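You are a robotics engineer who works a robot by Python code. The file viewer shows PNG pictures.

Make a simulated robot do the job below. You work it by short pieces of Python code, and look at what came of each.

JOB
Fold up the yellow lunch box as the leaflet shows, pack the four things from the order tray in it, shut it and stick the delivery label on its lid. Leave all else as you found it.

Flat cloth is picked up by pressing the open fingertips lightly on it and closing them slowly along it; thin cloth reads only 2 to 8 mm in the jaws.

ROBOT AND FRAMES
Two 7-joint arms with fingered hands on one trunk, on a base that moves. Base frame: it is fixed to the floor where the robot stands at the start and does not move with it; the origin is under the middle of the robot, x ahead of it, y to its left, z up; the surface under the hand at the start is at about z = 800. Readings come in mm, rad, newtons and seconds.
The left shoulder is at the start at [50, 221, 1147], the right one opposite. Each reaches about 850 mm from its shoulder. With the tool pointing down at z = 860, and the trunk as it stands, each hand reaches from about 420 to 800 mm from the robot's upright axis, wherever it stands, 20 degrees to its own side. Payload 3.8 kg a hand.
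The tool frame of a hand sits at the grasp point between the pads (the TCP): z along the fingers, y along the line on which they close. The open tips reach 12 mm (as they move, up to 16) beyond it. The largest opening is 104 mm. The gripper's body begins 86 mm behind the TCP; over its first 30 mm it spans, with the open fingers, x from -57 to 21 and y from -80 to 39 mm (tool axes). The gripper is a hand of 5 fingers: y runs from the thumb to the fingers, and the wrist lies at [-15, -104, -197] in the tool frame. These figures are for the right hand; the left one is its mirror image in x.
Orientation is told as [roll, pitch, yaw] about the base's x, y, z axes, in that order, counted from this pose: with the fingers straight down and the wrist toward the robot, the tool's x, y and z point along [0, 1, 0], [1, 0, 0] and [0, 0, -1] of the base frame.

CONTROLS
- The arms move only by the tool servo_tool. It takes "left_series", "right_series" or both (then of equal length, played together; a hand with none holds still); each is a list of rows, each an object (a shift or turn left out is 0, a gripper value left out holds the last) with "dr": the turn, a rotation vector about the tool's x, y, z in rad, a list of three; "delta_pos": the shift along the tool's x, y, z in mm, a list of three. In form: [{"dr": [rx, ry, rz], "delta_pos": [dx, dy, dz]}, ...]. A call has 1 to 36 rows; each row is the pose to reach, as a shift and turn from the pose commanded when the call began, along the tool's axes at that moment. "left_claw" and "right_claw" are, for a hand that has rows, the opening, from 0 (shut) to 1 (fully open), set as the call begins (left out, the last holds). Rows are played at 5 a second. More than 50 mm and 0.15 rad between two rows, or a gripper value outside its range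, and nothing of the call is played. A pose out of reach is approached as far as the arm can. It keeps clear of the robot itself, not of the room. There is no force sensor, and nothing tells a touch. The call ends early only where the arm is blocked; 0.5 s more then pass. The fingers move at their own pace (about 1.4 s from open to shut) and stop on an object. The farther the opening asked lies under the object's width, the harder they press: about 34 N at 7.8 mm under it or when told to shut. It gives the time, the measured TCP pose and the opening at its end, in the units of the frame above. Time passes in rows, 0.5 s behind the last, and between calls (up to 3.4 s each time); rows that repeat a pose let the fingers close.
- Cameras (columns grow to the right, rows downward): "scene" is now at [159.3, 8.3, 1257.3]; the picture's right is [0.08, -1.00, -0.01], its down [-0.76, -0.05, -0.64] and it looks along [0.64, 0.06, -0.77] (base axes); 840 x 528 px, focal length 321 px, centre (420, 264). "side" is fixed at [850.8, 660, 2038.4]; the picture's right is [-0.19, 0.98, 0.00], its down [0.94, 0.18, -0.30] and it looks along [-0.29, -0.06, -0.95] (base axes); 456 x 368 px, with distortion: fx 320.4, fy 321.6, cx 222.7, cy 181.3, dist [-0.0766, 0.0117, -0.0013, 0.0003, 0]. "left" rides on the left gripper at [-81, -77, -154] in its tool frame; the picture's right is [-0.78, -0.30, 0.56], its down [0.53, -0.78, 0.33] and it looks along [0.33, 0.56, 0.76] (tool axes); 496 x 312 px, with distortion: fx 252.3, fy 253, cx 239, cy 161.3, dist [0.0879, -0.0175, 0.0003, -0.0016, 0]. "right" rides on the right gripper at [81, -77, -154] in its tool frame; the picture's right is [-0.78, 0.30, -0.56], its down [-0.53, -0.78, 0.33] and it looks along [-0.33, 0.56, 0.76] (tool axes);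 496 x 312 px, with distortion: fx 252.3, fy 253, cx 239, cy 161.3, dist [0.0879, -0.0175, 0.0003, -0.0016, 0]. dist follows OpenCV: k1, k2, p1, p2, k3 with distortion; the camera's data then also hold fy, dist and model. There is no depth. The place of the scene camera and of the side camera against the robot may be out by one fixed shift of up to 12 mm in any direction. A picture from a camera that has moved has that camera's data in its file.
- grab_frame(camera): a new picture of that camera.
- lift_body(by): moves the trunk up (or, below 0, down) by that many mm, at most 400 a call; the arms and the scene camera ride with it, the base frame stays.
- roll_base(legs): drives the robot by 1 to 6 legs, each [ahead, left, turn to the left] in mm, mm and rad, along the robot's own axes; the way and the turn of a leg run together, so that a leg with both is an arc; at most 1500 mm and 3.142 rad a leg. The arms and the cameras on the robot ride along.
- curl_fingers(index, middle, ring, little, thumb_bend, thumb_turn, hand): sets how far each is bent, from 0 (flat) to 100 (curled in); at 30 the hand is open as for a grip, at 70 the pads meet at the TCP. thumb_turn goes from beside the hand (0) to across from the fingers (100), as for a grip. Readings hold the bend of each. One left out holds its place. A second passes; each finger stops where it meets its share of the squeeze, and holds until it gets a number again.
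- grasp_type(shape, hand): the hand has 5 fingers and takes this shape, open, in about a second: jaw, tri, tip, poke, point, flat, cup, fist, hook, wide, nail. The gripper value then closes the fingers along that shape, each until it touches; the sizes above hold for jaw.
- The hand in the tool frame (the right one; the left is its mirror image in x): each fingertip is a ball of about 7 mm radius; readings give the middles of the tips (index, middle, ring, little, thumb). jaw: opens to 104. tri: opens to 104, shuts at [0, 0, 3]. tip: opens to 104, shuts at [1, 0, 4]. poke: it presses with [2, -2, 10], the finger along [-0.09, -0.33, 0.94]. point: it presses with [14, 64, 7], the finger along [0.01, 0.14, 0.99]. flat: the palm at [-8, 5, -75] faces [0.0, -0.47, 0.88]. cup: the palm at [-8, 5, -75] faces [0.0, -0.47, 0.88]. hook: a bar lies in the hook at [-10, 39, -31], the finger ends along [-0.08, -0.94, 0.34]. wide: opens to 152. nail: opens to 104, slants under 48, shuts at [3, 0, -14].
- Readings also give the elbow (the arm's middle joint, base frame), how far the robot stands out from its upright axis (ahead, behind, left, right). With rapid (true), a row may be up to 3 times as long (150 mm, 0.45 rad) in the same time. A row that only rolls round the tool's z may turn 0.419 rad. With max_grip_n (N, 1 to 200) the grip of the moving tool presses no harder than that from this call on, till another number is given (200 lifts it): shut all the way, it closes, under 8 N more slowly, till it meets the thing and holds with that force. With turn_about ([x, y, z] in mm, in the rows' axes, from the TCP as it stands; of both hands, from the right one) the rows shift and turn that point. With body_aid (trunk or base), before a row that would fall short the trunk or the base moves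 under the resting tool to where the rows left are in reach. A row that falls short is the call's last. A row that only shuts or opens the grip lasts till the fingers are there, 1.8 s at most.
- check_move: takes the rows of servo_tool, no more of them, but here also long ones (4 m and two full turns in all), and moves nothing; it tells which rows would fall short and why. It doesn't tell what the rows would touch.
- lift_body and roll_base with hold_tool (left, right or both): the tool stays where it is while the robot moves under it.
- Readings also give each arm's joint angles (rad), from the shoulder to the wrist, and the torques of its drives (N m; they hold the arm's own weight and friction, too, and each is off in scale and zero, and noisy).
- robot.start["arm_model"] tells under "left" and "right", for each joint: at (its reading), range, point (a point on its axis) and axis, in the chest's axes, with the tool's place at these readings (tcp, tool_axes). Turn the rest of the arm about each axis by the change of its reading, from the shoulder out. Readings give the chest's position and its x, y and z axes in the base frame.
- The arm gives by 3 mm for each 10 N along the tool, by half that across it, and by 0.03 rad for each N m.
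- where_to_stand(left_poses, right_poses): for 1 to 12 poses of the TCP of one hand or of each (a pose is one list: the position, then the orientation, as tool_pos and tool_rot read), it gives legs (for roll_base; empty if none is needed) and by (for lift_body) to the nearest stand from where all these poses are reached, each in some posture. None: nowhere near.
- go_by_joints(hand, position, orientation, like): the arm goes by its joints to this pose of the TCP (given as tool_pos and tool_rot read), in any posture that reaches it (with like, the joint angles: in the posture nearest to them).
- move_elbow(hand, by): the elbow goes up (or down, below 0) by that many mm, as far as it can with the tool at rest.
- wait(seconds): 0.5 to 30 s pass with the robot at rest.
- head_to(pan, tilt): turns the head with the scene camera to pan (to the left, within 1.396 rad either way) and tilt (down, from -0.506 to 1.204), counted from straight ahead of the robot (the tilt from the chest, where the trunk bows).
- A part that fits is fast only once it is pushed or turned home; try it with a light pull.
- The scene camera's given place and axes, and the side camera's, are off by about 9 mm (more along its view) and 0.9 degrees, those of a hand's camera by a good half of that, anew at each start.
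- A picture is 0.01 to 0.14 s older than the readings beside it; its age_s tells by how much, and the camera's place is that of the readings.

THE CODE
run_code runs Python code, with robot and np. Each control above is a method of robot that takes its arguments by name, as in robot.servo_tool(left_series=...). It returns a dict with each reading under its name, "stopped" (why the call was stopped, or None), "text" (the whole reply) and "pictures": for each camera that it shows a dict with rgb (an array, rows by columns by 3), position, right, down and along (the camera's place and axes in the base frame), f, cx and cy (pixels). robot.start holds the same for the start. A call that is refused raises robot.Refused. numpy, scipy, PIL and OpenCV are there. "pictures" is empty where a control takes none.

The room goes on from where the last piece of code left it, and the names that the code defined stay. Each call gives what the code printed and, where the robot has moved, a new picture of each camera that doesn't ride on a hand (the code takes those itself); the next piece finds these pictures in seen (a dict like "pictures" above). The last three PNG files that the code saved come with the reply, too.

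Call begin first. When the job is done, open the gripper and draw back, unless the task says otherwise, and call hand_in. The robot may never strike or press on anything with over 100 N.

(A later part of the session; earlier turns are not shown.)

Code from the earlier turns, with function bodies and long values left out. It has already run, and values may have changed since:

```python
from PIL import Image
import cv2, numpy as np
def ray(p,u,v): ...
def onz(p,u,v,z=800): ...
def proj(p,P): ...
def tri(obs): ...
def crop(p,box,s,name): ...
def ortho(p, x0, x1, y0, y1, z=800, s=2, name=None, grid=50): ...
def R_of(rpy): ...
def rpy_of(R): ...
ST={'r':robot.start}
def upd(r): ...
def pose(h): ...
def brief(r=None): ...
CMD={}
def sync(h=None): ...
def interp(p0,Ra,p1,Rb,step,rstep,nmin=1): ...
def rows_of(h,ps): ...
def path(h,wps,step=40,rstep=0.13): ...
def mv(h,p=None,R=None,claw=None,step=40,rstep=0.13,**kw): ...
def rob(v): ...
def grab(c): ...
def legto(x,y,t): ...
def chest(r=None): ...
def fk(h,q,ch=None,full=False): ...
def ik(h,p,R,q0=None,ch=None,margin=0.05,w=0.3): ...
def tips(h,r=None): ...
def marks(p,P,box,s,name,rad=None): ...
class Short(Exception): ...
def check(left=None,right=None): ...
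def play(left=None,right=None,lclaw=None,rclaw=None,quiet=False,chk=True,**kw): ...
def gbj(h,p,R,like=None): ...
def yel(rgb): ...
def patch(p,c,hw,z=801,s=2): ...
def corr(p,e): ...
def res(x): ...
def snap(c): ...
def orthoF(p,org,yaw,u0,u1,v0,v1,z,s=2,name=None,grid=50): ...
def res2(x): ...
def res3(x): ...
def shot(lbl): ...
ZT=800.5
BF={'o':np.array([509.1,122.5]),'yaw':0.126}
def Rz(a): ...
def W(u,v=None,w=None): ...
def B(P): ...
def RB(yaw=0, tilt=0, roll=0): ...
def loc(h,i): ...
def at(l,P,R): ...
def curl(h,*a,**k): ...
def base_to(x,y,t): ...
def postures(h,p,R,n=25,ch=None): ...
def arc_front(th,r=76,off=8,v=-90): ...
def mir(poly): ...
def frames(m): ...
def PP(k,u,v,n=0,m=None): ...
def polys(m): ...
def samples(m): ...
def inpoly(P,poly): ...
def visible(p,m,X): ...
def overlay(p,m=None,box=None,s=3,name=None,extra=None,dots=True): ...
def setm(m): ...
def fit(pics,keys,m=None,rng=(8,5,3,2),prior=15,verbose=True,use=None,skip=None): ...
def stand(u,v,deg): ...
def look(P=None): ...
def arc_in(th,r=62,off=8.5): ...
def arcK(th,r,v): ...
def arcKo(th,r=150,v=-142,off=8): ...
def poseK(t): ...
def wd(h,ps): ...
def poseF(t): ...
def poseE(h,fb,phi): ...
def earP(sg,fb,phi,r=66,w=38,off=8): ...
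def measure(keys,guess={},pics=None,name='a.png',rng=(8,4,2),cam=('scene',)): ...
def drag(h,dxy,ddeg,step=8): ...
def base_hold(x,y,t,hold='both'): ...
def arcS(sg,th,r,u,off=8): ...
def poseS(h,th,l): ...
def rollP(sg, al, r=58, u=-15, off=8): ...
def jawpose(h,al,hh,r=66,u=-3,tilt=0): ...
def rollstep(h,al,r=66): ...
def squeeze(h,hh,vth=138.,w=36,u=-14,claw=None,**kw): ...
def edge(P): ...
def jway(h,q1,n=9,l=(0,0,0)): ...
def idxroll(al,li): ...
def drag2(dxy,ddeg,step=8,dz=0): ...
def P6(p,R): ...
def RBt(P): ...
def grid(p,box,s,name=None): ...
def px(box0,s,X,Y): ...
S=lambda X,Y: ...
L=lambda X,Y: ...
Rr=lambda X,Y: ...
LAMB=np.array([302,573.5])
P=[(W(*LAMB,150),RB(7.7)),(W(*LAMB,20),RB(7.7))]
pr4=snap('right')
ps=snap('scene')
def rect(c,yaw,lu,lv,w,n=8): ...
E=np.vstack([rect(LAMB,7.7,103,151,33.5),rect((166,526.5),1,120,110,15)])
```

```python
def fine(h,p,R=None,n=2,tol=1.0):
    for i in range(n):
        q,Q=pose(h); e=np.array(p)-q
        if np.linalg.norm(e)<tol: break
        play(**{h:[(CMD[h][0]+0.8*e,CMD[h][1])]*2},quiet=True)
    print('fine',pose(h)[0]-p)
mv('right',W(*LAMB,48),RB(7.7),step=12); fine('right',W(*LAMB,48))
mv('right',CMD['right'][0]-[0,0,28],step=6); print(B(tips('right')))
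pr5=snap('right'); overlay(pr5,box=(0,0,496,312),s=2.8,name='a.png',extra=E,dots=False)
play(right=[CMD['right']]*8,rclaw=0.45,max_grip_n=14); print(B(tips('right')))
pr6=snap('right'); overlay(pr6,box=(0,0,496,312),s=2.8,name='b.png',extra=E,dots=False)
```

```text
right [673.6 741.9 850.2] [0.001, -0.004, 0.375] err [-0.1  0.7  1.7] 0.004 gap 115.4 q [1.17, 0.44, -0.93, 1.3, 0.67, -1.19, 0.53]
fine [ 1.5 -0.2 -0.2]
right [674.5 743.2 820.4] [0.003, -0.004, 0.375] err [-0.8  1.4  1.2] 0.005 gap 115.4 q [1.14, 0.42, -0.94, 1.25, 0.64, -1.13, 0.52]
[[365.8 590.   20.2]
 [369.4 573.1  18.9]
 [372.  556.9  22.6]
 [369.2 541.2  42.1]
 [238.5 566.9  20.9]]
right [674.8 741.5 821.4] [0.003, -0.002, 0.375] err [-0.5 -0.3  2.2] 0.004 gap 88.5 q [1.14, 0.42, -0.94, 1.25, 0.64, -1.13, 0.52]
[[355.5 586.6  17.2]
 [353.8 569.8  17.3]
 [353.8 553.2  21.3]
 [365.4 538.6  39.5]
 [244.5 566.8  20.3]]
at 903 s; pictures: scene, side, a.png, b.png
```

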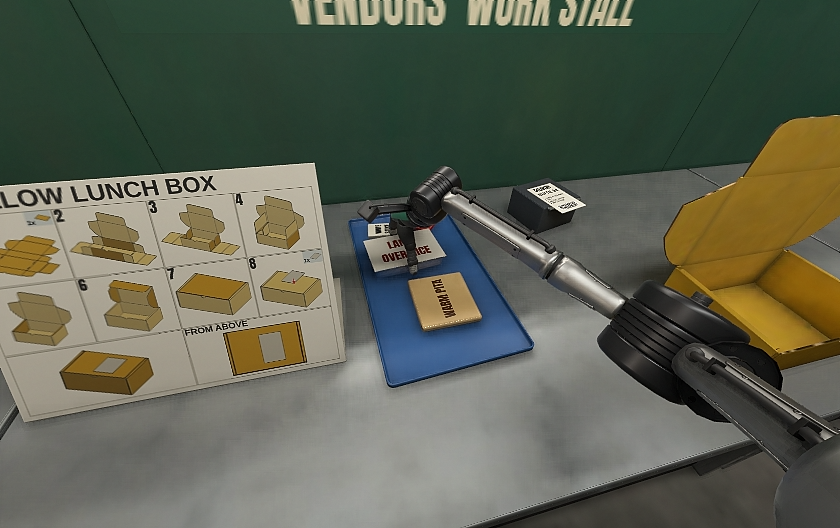

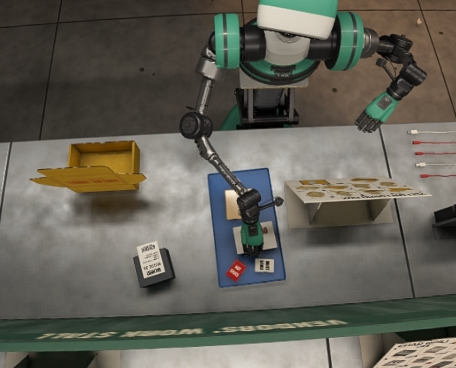

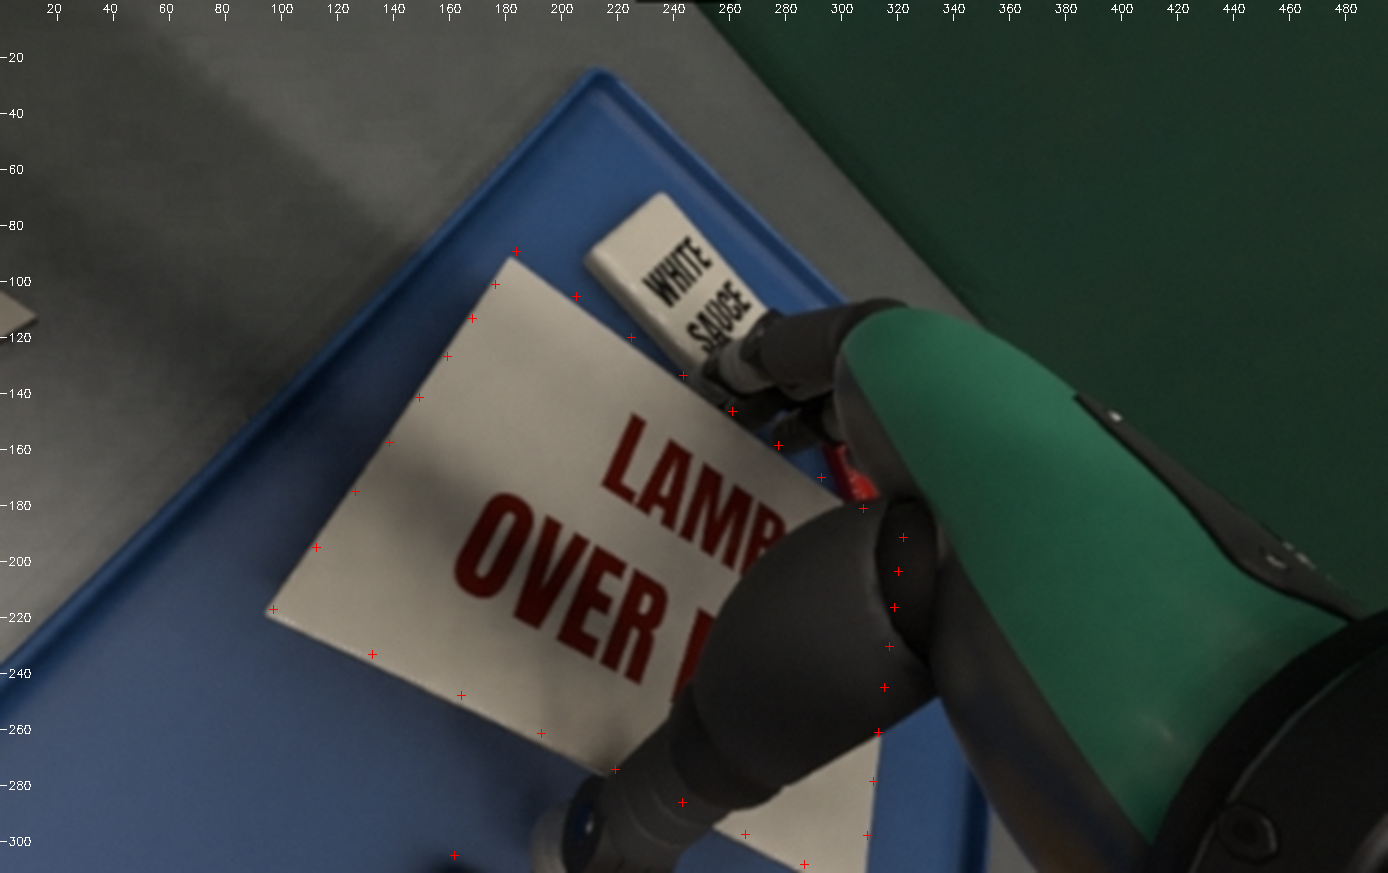

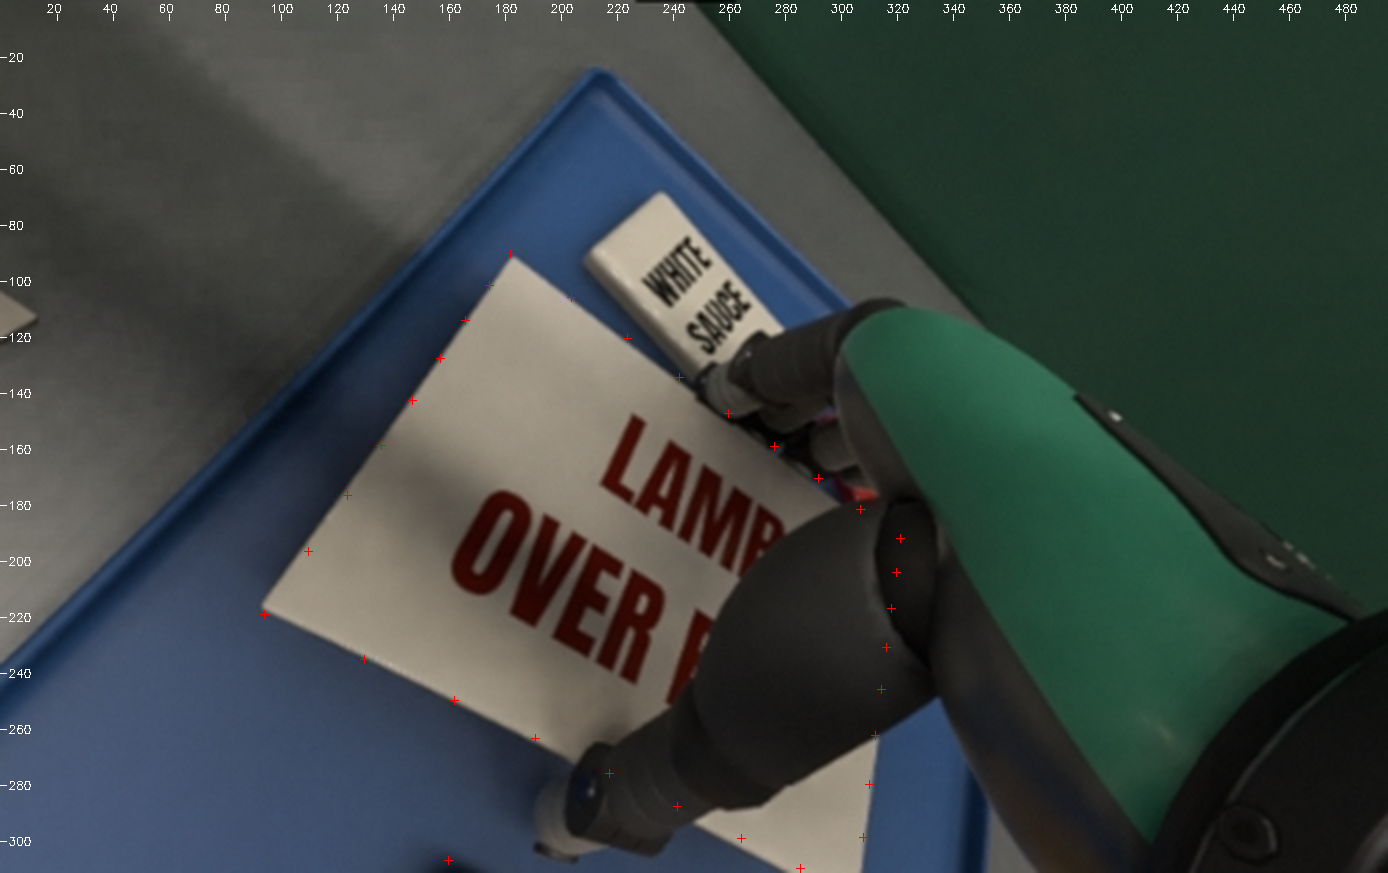

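```python
p0,R0_=pose('right'); Eloc=(rect(LAMB,7.7,103,151,33.5)-p0)@R0_
def held(h,El): p,R=pose(h); return p+El@R.T
mv('right',CMD['right'][0]+[0,0,25],step=5); print(ST['r']['right_fingertips'])
pr6=snap('right'); overlay(pr6,box=(0,0,496,312),s=2.8,name='a.png',extra=held('right',Eloc),dots=False)
ps=snap('scene'); overlay(ps,box=(330,170,550,370),s=5,name='b.png',extra=held('right',Eloc),dots=False)
```

```text
right [674.5 741.6 844.1] [0.003, -0.002, 0.375] err [-0.8 -0.2 -0.1] 0.004 gap 88.5 q [1.18, 0.44, -0.95, 1.28, 0.68, -1.17, 0.53]
[[5.8, 53.8, 4.1], [-10.5, 49.7, 3.7], [-27.7, 49.3, 0.0], [-43.1, 57.9, -20.7], [0.2, -59.3, 0.5]]
at 905 s; pictures: scene, side, a.png, b.png
```

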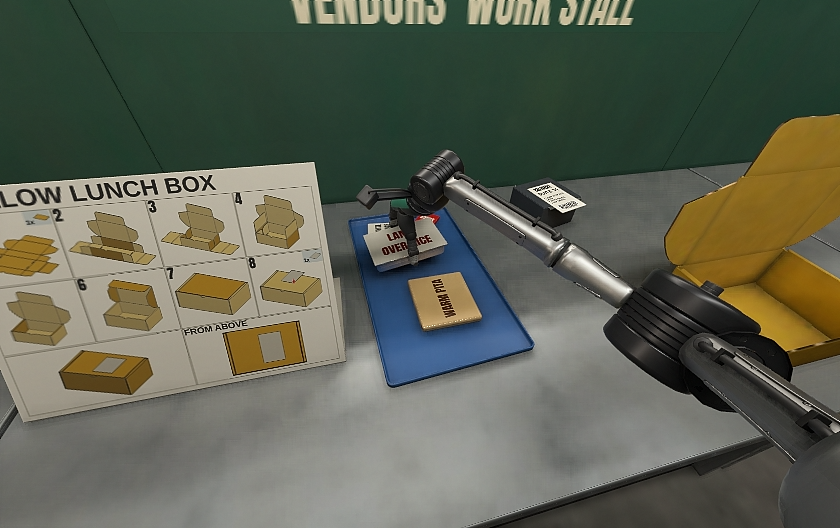

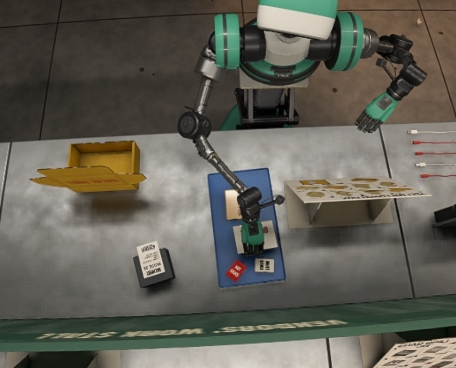

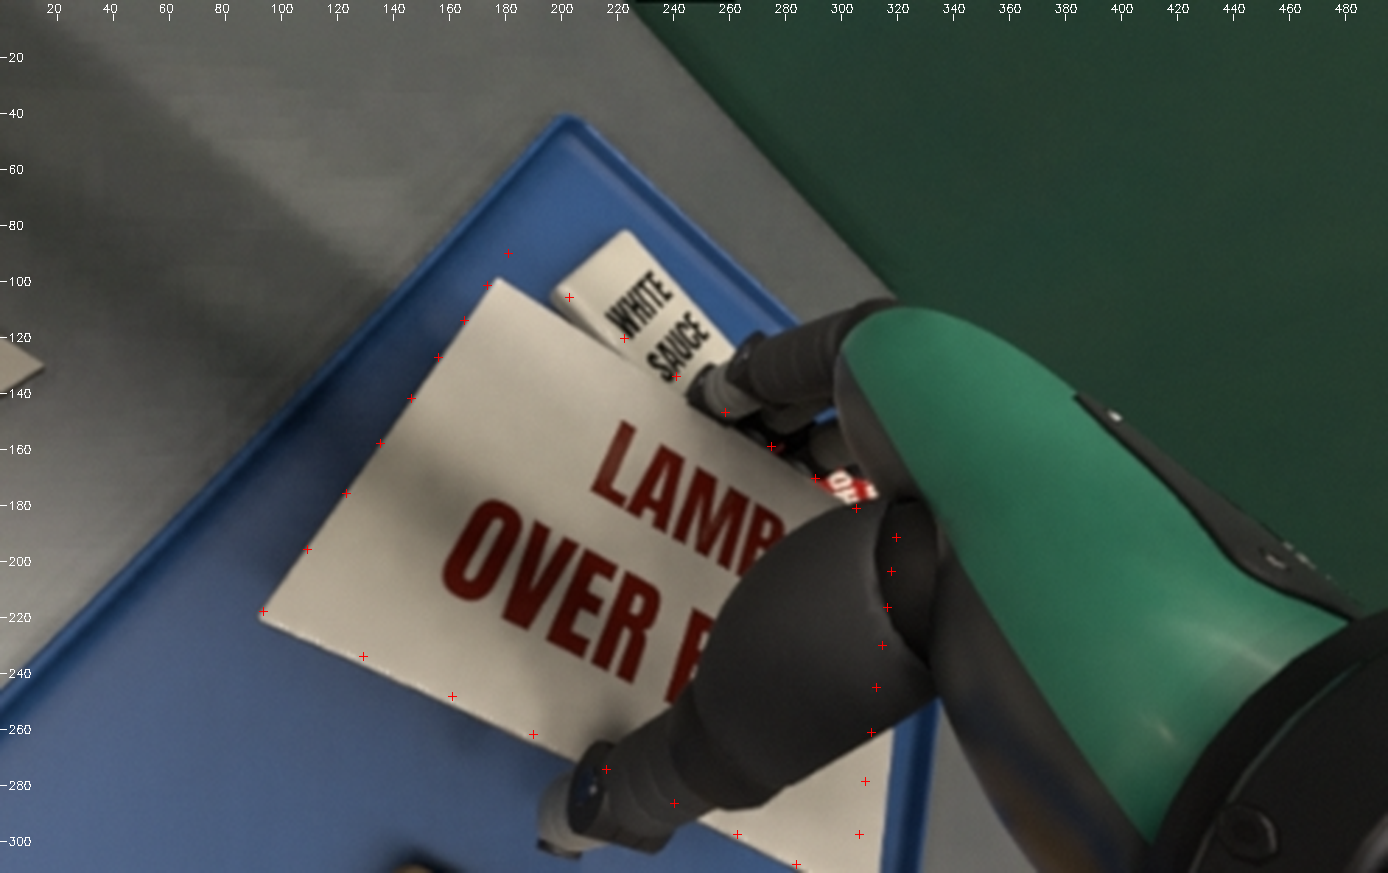

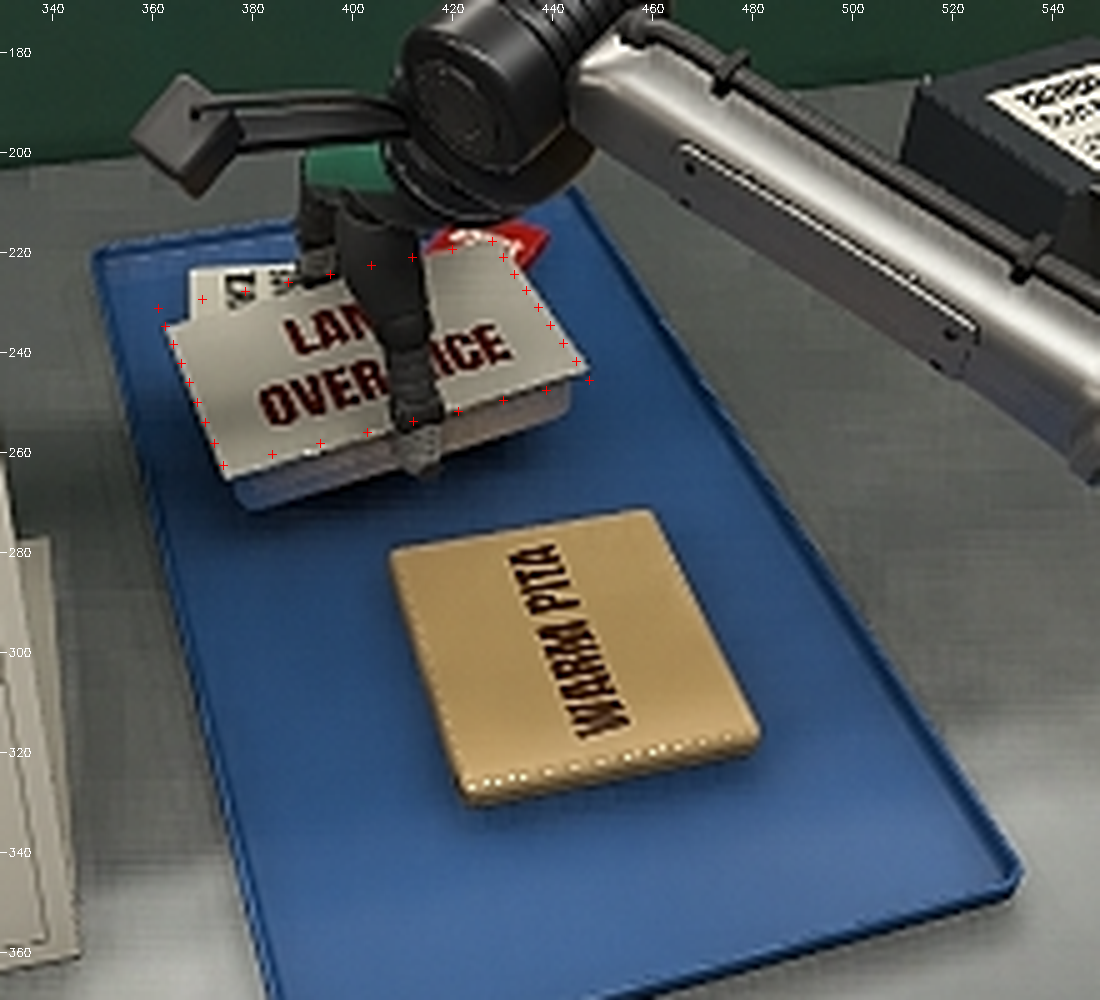

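```python
mv('right',CMD['right'][0]-[0,0,25],step=4)
play(right=[CMD['right']]*5,rclaw=0.75)
pr6=snap('right'); overlay(pr6,box=(0,0,496,312),s=2.8,name='c.png',extra=E,dots=False)
p,R=CMD['right']; mv('right',p+R@np.array([7.,0,1.5]),step=3)
play(right=[CMD['right']]*8,rclaw=0.45,max_grip_n=18); print(B(tips('right')))
p0,R0_=pose('right'); Eloc=(rect(LAMB,7.7,103,151,33.5)-p0)@R0_
mv('right',CMD['right'][0]+[0,0,28],step=5); print(ST['r']['right_fingertips'])
pr6=snap('right'); overlay(pr6,box=(0,0,496,312),s=2.8,name='a.png',extra=held('right',Eloc),dots=False)
ps=snap('scene'); overlay(ps,box=(330,170,550,370),s=5,name='b.png',extra=held('right',Eloc),dots=False)
```

```text
right [676.2 741.  822.6] [0.007, -0.007, 0.373] err [ 0.9 -0.8  3.4] 0.010 gap 87.9 q [1.15, 0.44, -0.95, 1.26, 0.65, -1.12, 0.53]
right [674.5 741.8 820.9] [0.002, -0.003, 0.373] err [-0.8  0.   1.7] 0.004 gap 115.8 q [1.15, 0.43, -0.96, 1.25, 0.65, -1.12, 0.53]
right [671.3 747.9 820.5] [0.002, -0.003, 0.373] err [-1.5 -0.4  2.8] 0.004 gap 115.5 q [1.15, 0.42, -0.96, 1.26, 0.64, -1.13, 0.55]
right [670.7 746.8 822.1] [-0.001, 0.001, 0.377] err [-2.1 -1.5  4.4] 0.002 gap 96.0 q [1.15, 0.42, -0.96, 1.26, 0.65, -1.13, 0.54]
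[[352.3 592.6  17.7]
 [348.9 574.5  17.8]
 [353.2 558.8  22. ]
 [355.4 544.   37.1]
 [240.7 572.1  20.2]]
right [672.4 748.2 851.9] [0.004, 0.0, 0.376] err [-0.4 -0.1  6.2] 0.004 gap 82.2 q [1.19, 0.43, -0.94, 1.29, 0.67, -1.19, 0.53]
[[6.4, 42.2, 4.8], [-11.0, 41.8, 4.0], [-26.2, 41.5, 1.5], [-42.6, 45.0, -13.4], [-1.6, -33.0, 5.9]]
at 913 s; pictures: scene, side, c.png, a.png, b.png
```

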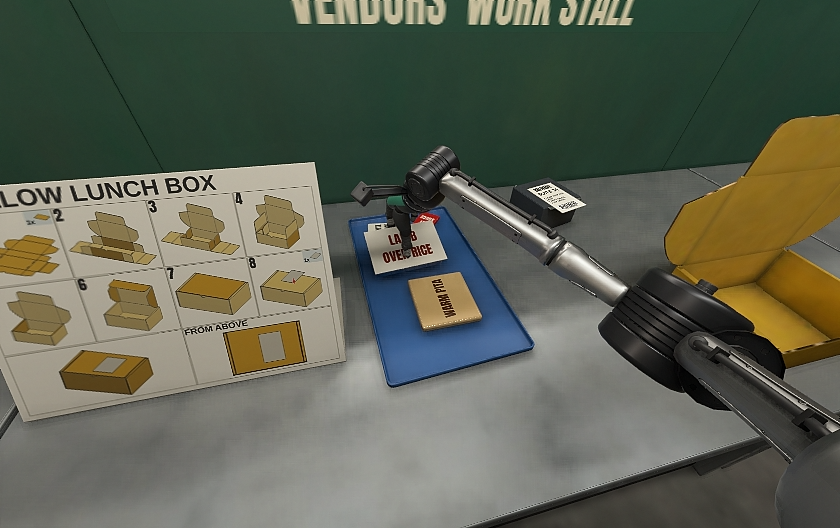

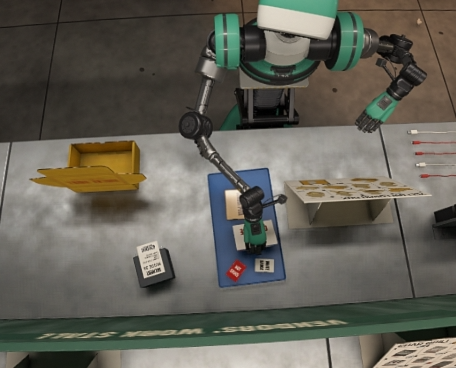

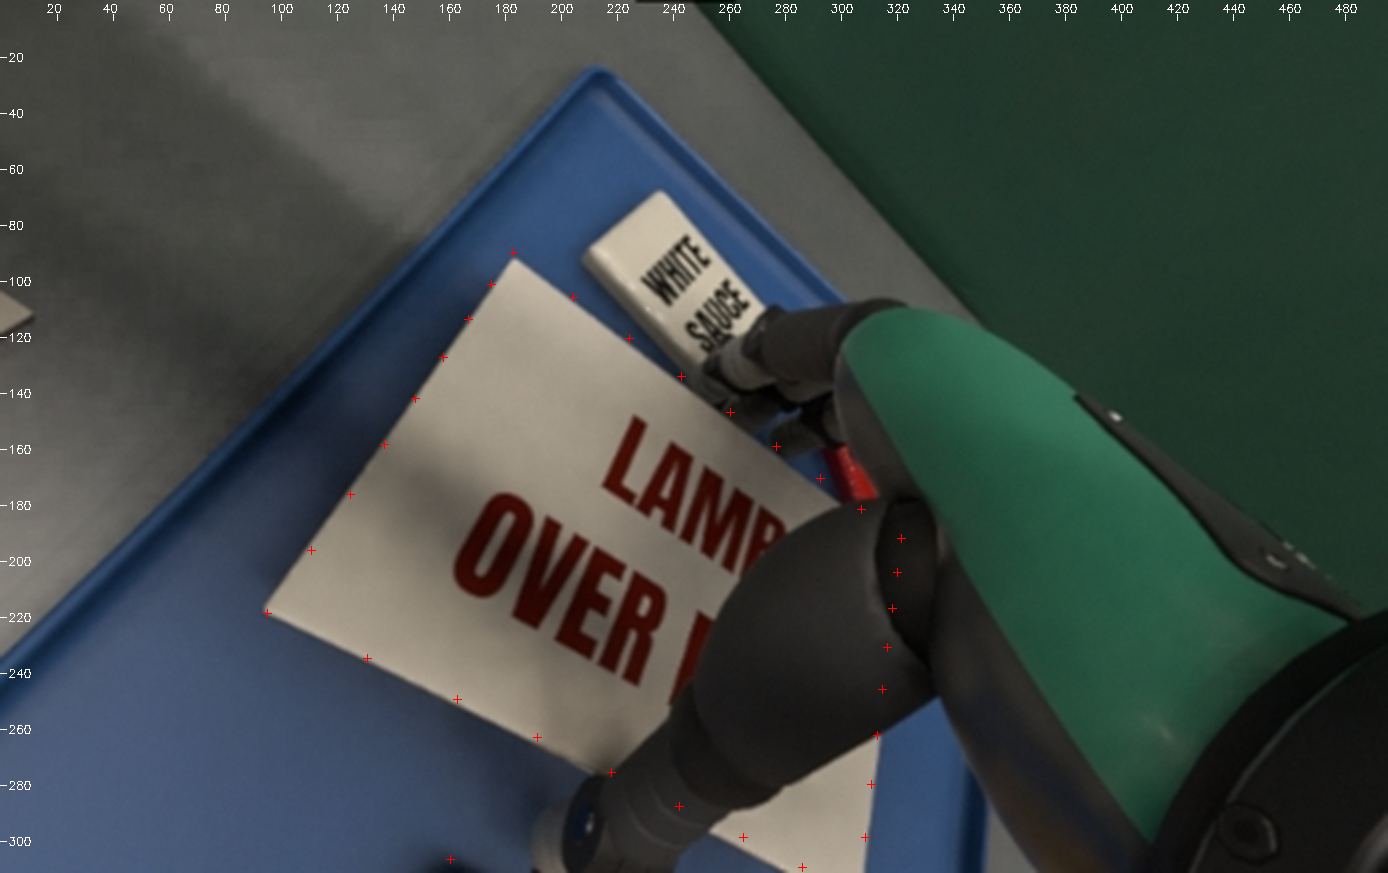

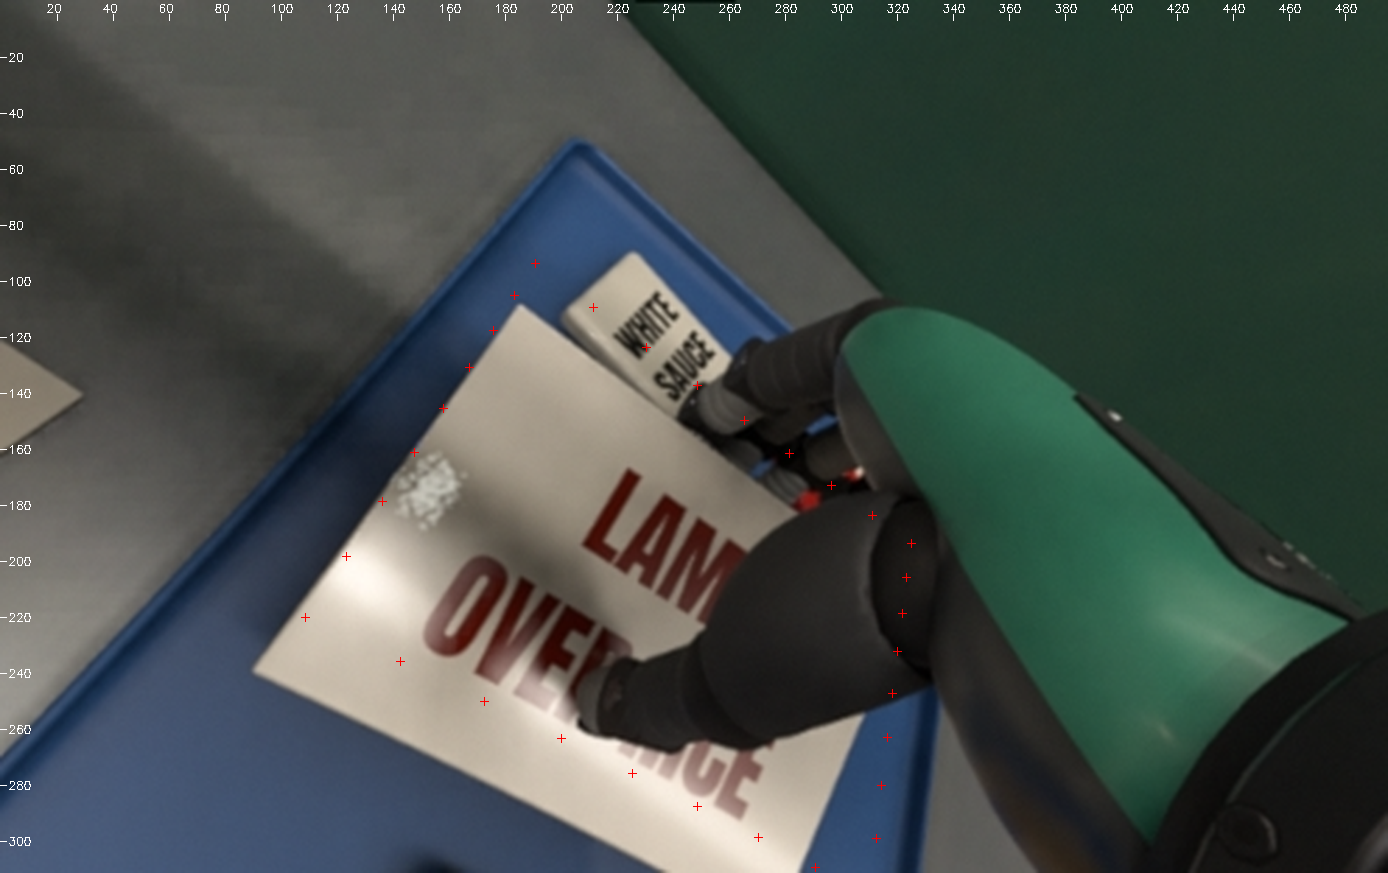

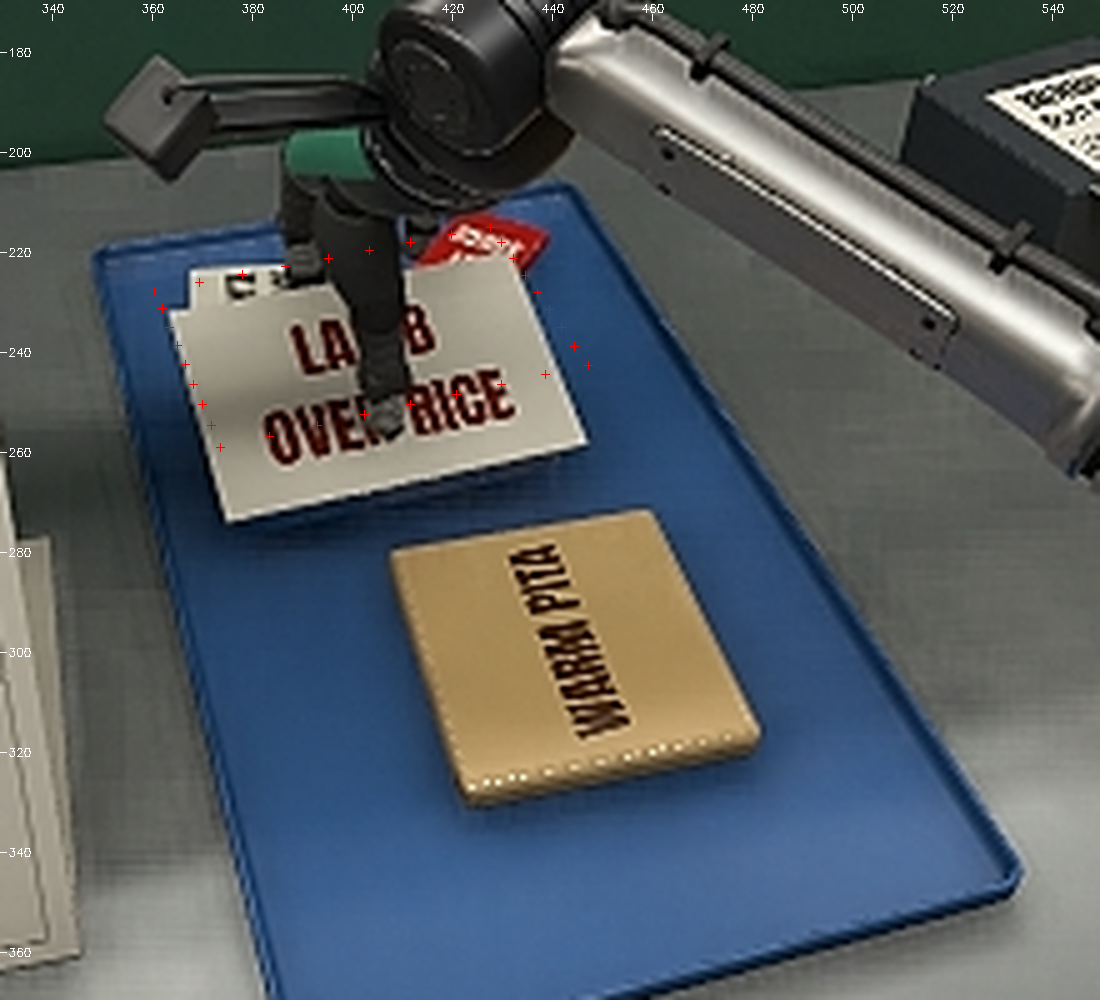

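```python
T=B(tips('right')); print(T)
lt=loc('right',4)
P=at(lt,W(T[4][0],T[4][1],39.5),RB(7.7,-18))
print(B(P[0]+np.array(ST['r']['right_fingertips'])@P[1].T))
play(right=path('right',[P],step=3,rstep=0.03))
print(B(tips('right')))
pr6=snap('right'); overlay(pr6,box=(0,0,496,312),s=2.8,name='a.png',extra=E,dots=False)
ps=snap('scene'); overlay(ps,box=(330,170,550,370),s=5,name='b.png',extra=E,dots=False)
```

```text
[[343.3 592.7  46.6]
 [345.3 575.4  47.4]
 [347.  560.3  49.8]
 [352.7 544.4  64.6]
 [269.9 574.6  45.5]]
[[340.  592.2  17.3]
 [342.2 574.9  18.2]
 [344.7 559.9  20.7]
 [354.8 544.7  33.8]
 [269.9 574.6  39.5]]
right [669.8 746.5 839.4] [-0.002, 0.316, 0.375] err [-2.8 -1.8  4. ] 0.003 gap 66.5 q [1.36, 0.2, -0.94, 0.8, 0.82, -1.36, 0.31]
[[335.8 590.   21.9]
 [339.2 574.2  23.1]
 [341.6 558.8  24.6]
 [350.3 543.8  37.7]
 [258.8 573.4  49.6]]
at 916 s; pictures: scene, side, a.png, b.png
```

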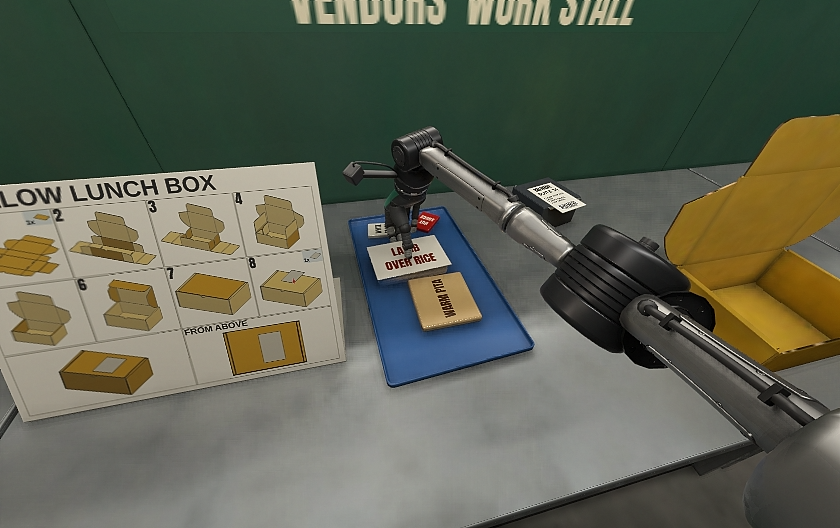

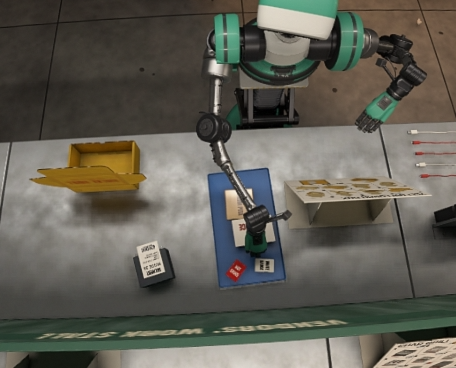

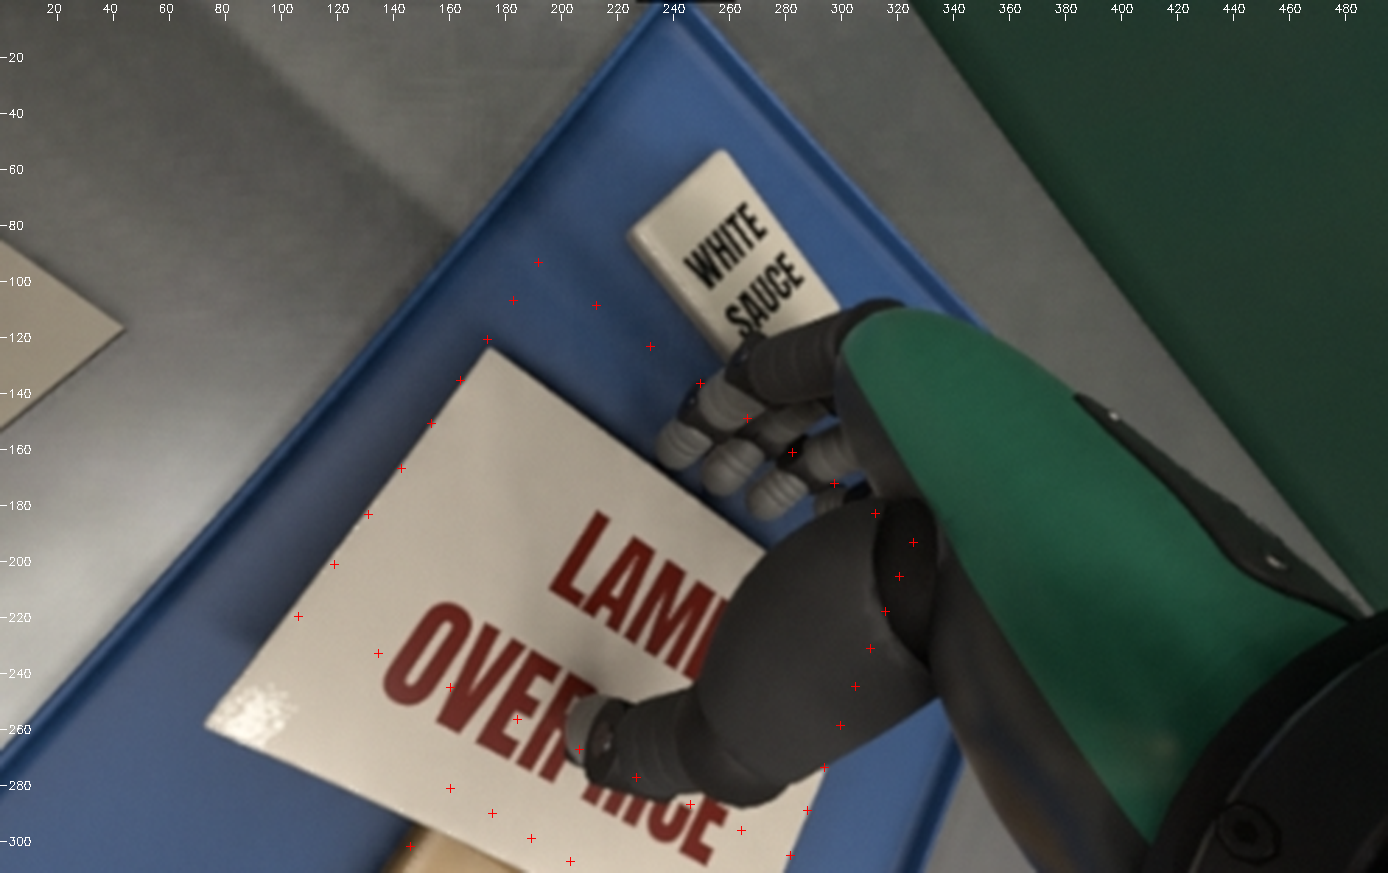

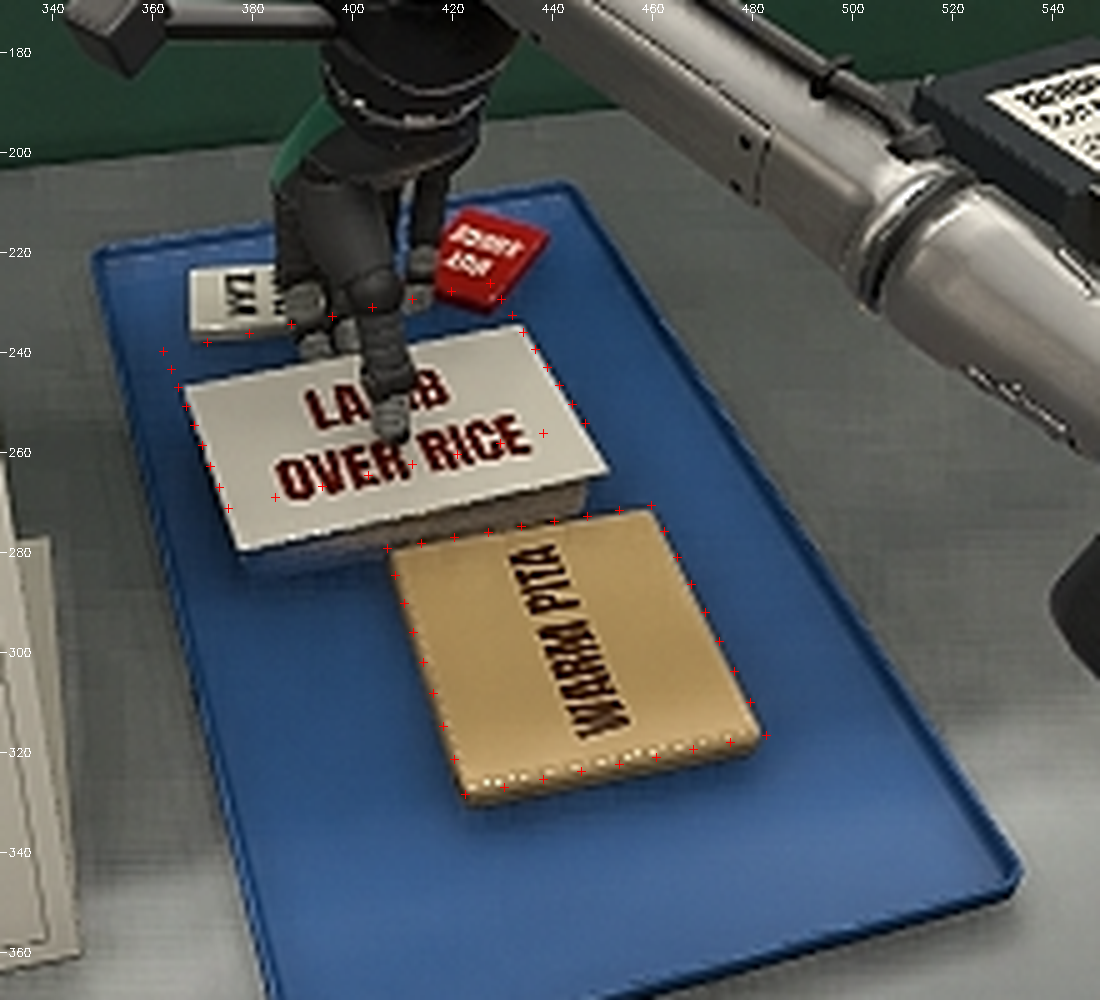

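```python
p,R=CMD['right']
play(right=path('right',[(p+W(10,0,12)-W(0,0,0),R),(W(300,570,110),RB(7.7))],step=8))
play(right=path('right',[(W(120,530,200),RB(30)),(W(0,520,290),RB(70))],step=30),rclaw=0.60)
look(pose('right')[0]+[0,0,30]); ps=snap('scene')
def hview(ps,h,name=None):
    p,R=pose(h); G=np.array([p+R@np.array([0,y,z]) for y in range(-80,81,20) for z in range(-100,21,20)])
    uv=proj(ps,G); b=(int(uv[:,0].min()-10),int(uv[:,1].min()-10),int(uv[:,0].max()+10),int(uv[:,1].max()+10))
    return overlay(ps,box=b,s=5,name=name,extra=G,dots=False)
hview(ps,'right','a.png'); print(ST['r']['right_fingertips'],ST['r']['right_finger_gap'],ST['r']['right_bend'])
p,R=pose('right'); print((ps['position']-p)@R)
```

```text
right [670.3 735.  911.5] [0.003, -0.001, 0.374] err [-2.3 -2.3  1. ] 0.003 gap 66.2 q [1.27, 0.47, -0.91, 1.36, 0.74, -1.31, 0.53]
right [ 391.1  615.9 1091.2] [-0.002, -0.005, 1.464] err [-2.1 -1.4  0.7] 0.006 gap 89.5 q [1.15, 1.07, -0.36, 2.18, 1.89, -1.64, -0.18]
[[5.7, 51.3, 3.5], [-11.0, 53.2, 4.0], [-27.3, 52.8, 0.3], [-43.0, 52.4, -16.9], [-0.3, -53.2, 3.4]] 89.5 [35.0, 35.0, 35.0, 36.0, 36.0, 98.0]
[ 241.1   39.7 -192.5]
at 923 s; pictures: scene, side, a.png
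```

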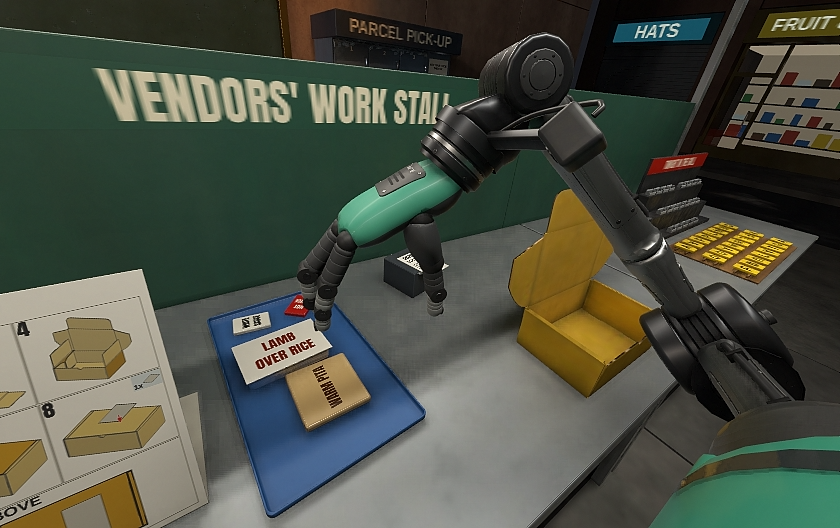

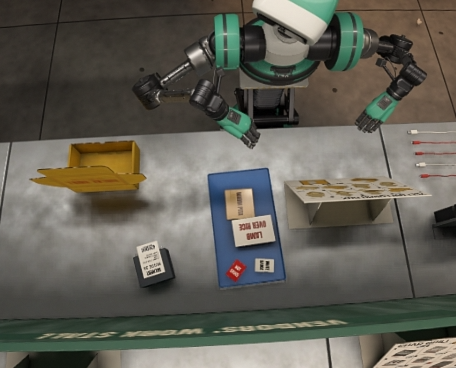

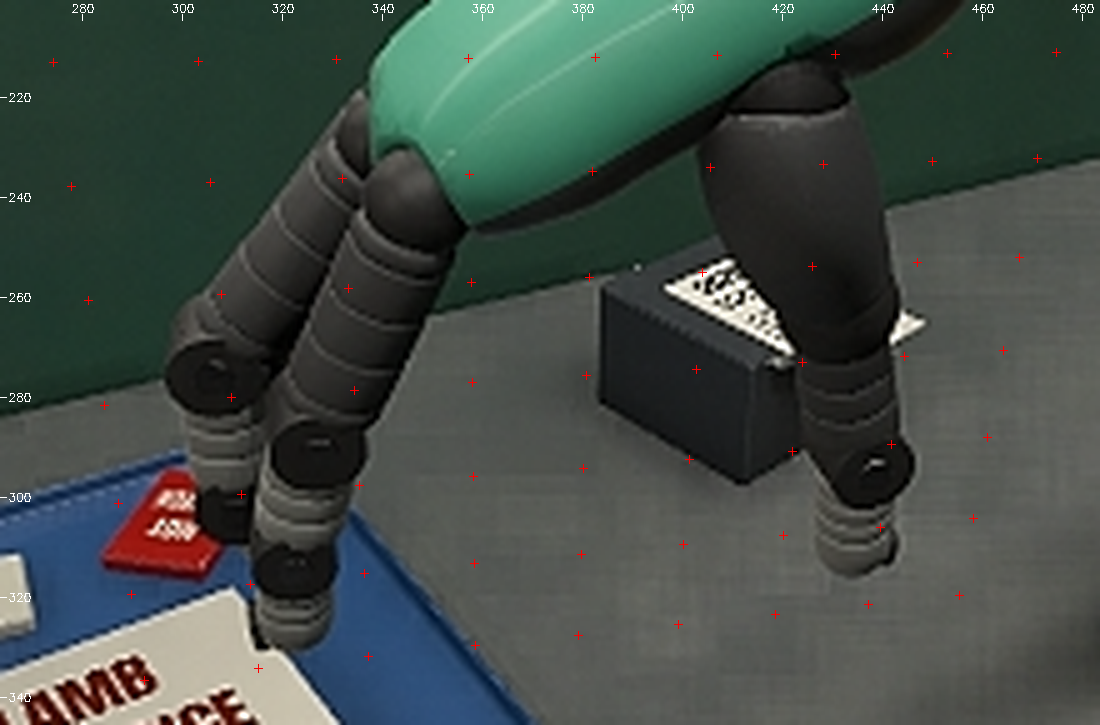

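```python
play(right=path('right',[(W(100,480,200),RB(35))],step=30),rclaw=0.76)
look(W(280,560,0)); ps=snap('scene'); pr=snap('right')
a=orthoF(ps,BF['o'],BF['yaw'],180,380,470,680,ZT+33.5,s=3.2,grid=20); b=orthoF(pr,BF['o'],BF['yaw'],180,380,470,680,ZT+33.5,s=3.2,grid=20)
Image.fromarray(np.hstack([a,b])).save('a.png')
```

```text
right [ 500.2  600.8 1002.4] [0.005, 0.005, 0.85] err [ 0.4 -1.5  1.9] 0.007 gap 114.4 q [0.98, 1.14, -0.5, 2.11, 1.39, -1.39, 0.17]
at 926 s; pictures: scene, side, a.png
```

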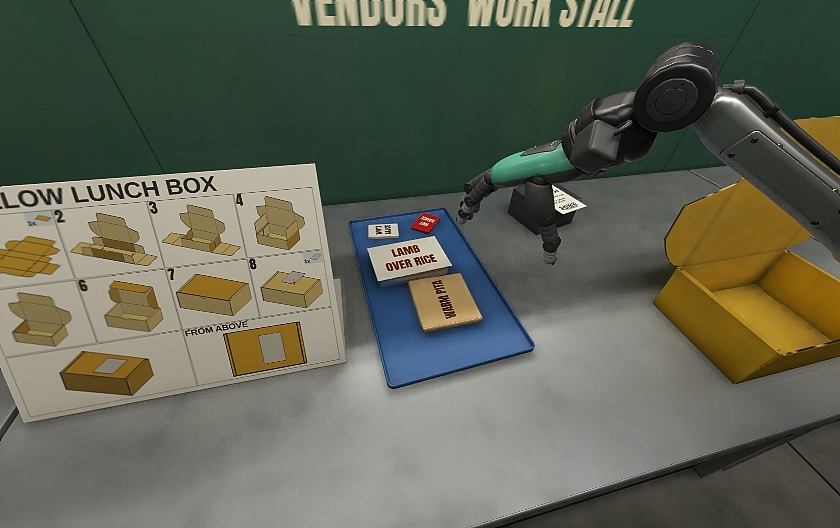

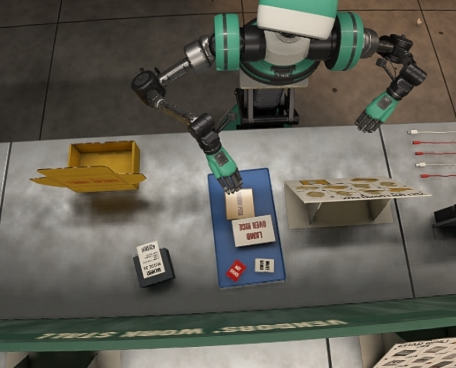

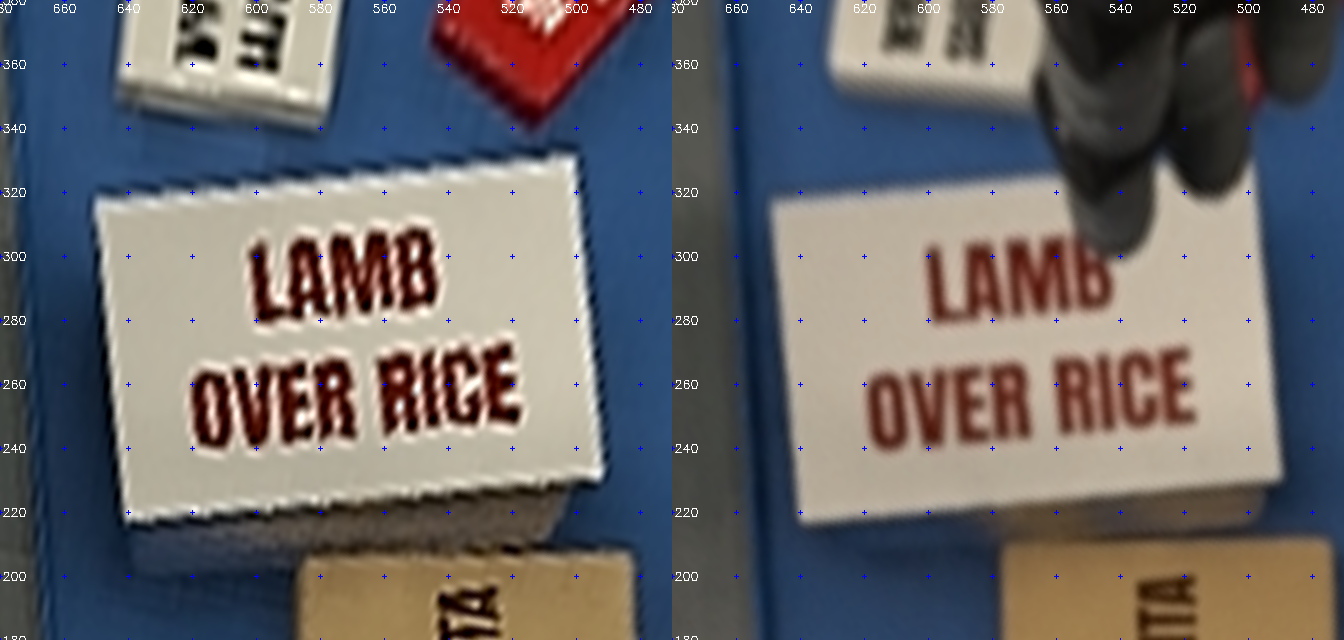

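```python
LAMB=np.array([274,570.5]); PITA=np.array([165.5,526.5])
Pp=W(PITA[0]-6,PITA[1],0)
P=[(Pp+[0,0,120],RB(91)),(Pp+[0,0,40],RB(91))]
print(check(right=path('right',P+[(Pp+[0,0,10],RB(91))])))
play(right=path('right',P,step=30),rclaw=0.83); fine('right',Pp+[0,0,40])
print(ST['r']['right_fingertips'],B(tips('right')))
E=np.vstack([rect(LAMB,5.1,101,150,33.5),rect(PITA,1,120,110,13)])
pr=snap('right'); overlay(pr,box=(0,0,496,312),s=2.8,name='a.png',extra=E,dots=False)
ps=snap('scene'); overlay(ps,box=(330,170,550,370),s=5,name='b.png',extra=E,dots=False)
```

```text
(True, 'every row is in reach')
right [544.  662.5 841. ] [0.004, -0.002, 1.828] err [-2.5  0.9  0.5] 0.005 gap 125.1 q [1.01, 0.7, -0.75, 1.43, 1.58, -1.48, -1.11]
fine [ 0.1 -0.5 -0.5]
[[6.1, 68.9, -3.6], [-11.0, 70.0, -1.5], [-27.2, 71.2, -6.3], [-43.4, 66.8, -27.0], [-0.3, -69.9, -3.6]] [[152.3 594.8  43.3]
 [169.4 596.2  41.1]
 [185.6 597.6  45.8]
 [202.  593.4  66.5]
 [160.8 456.1  43. ]]
at 930 s; pictures: scene, side, a.png, b.png
```

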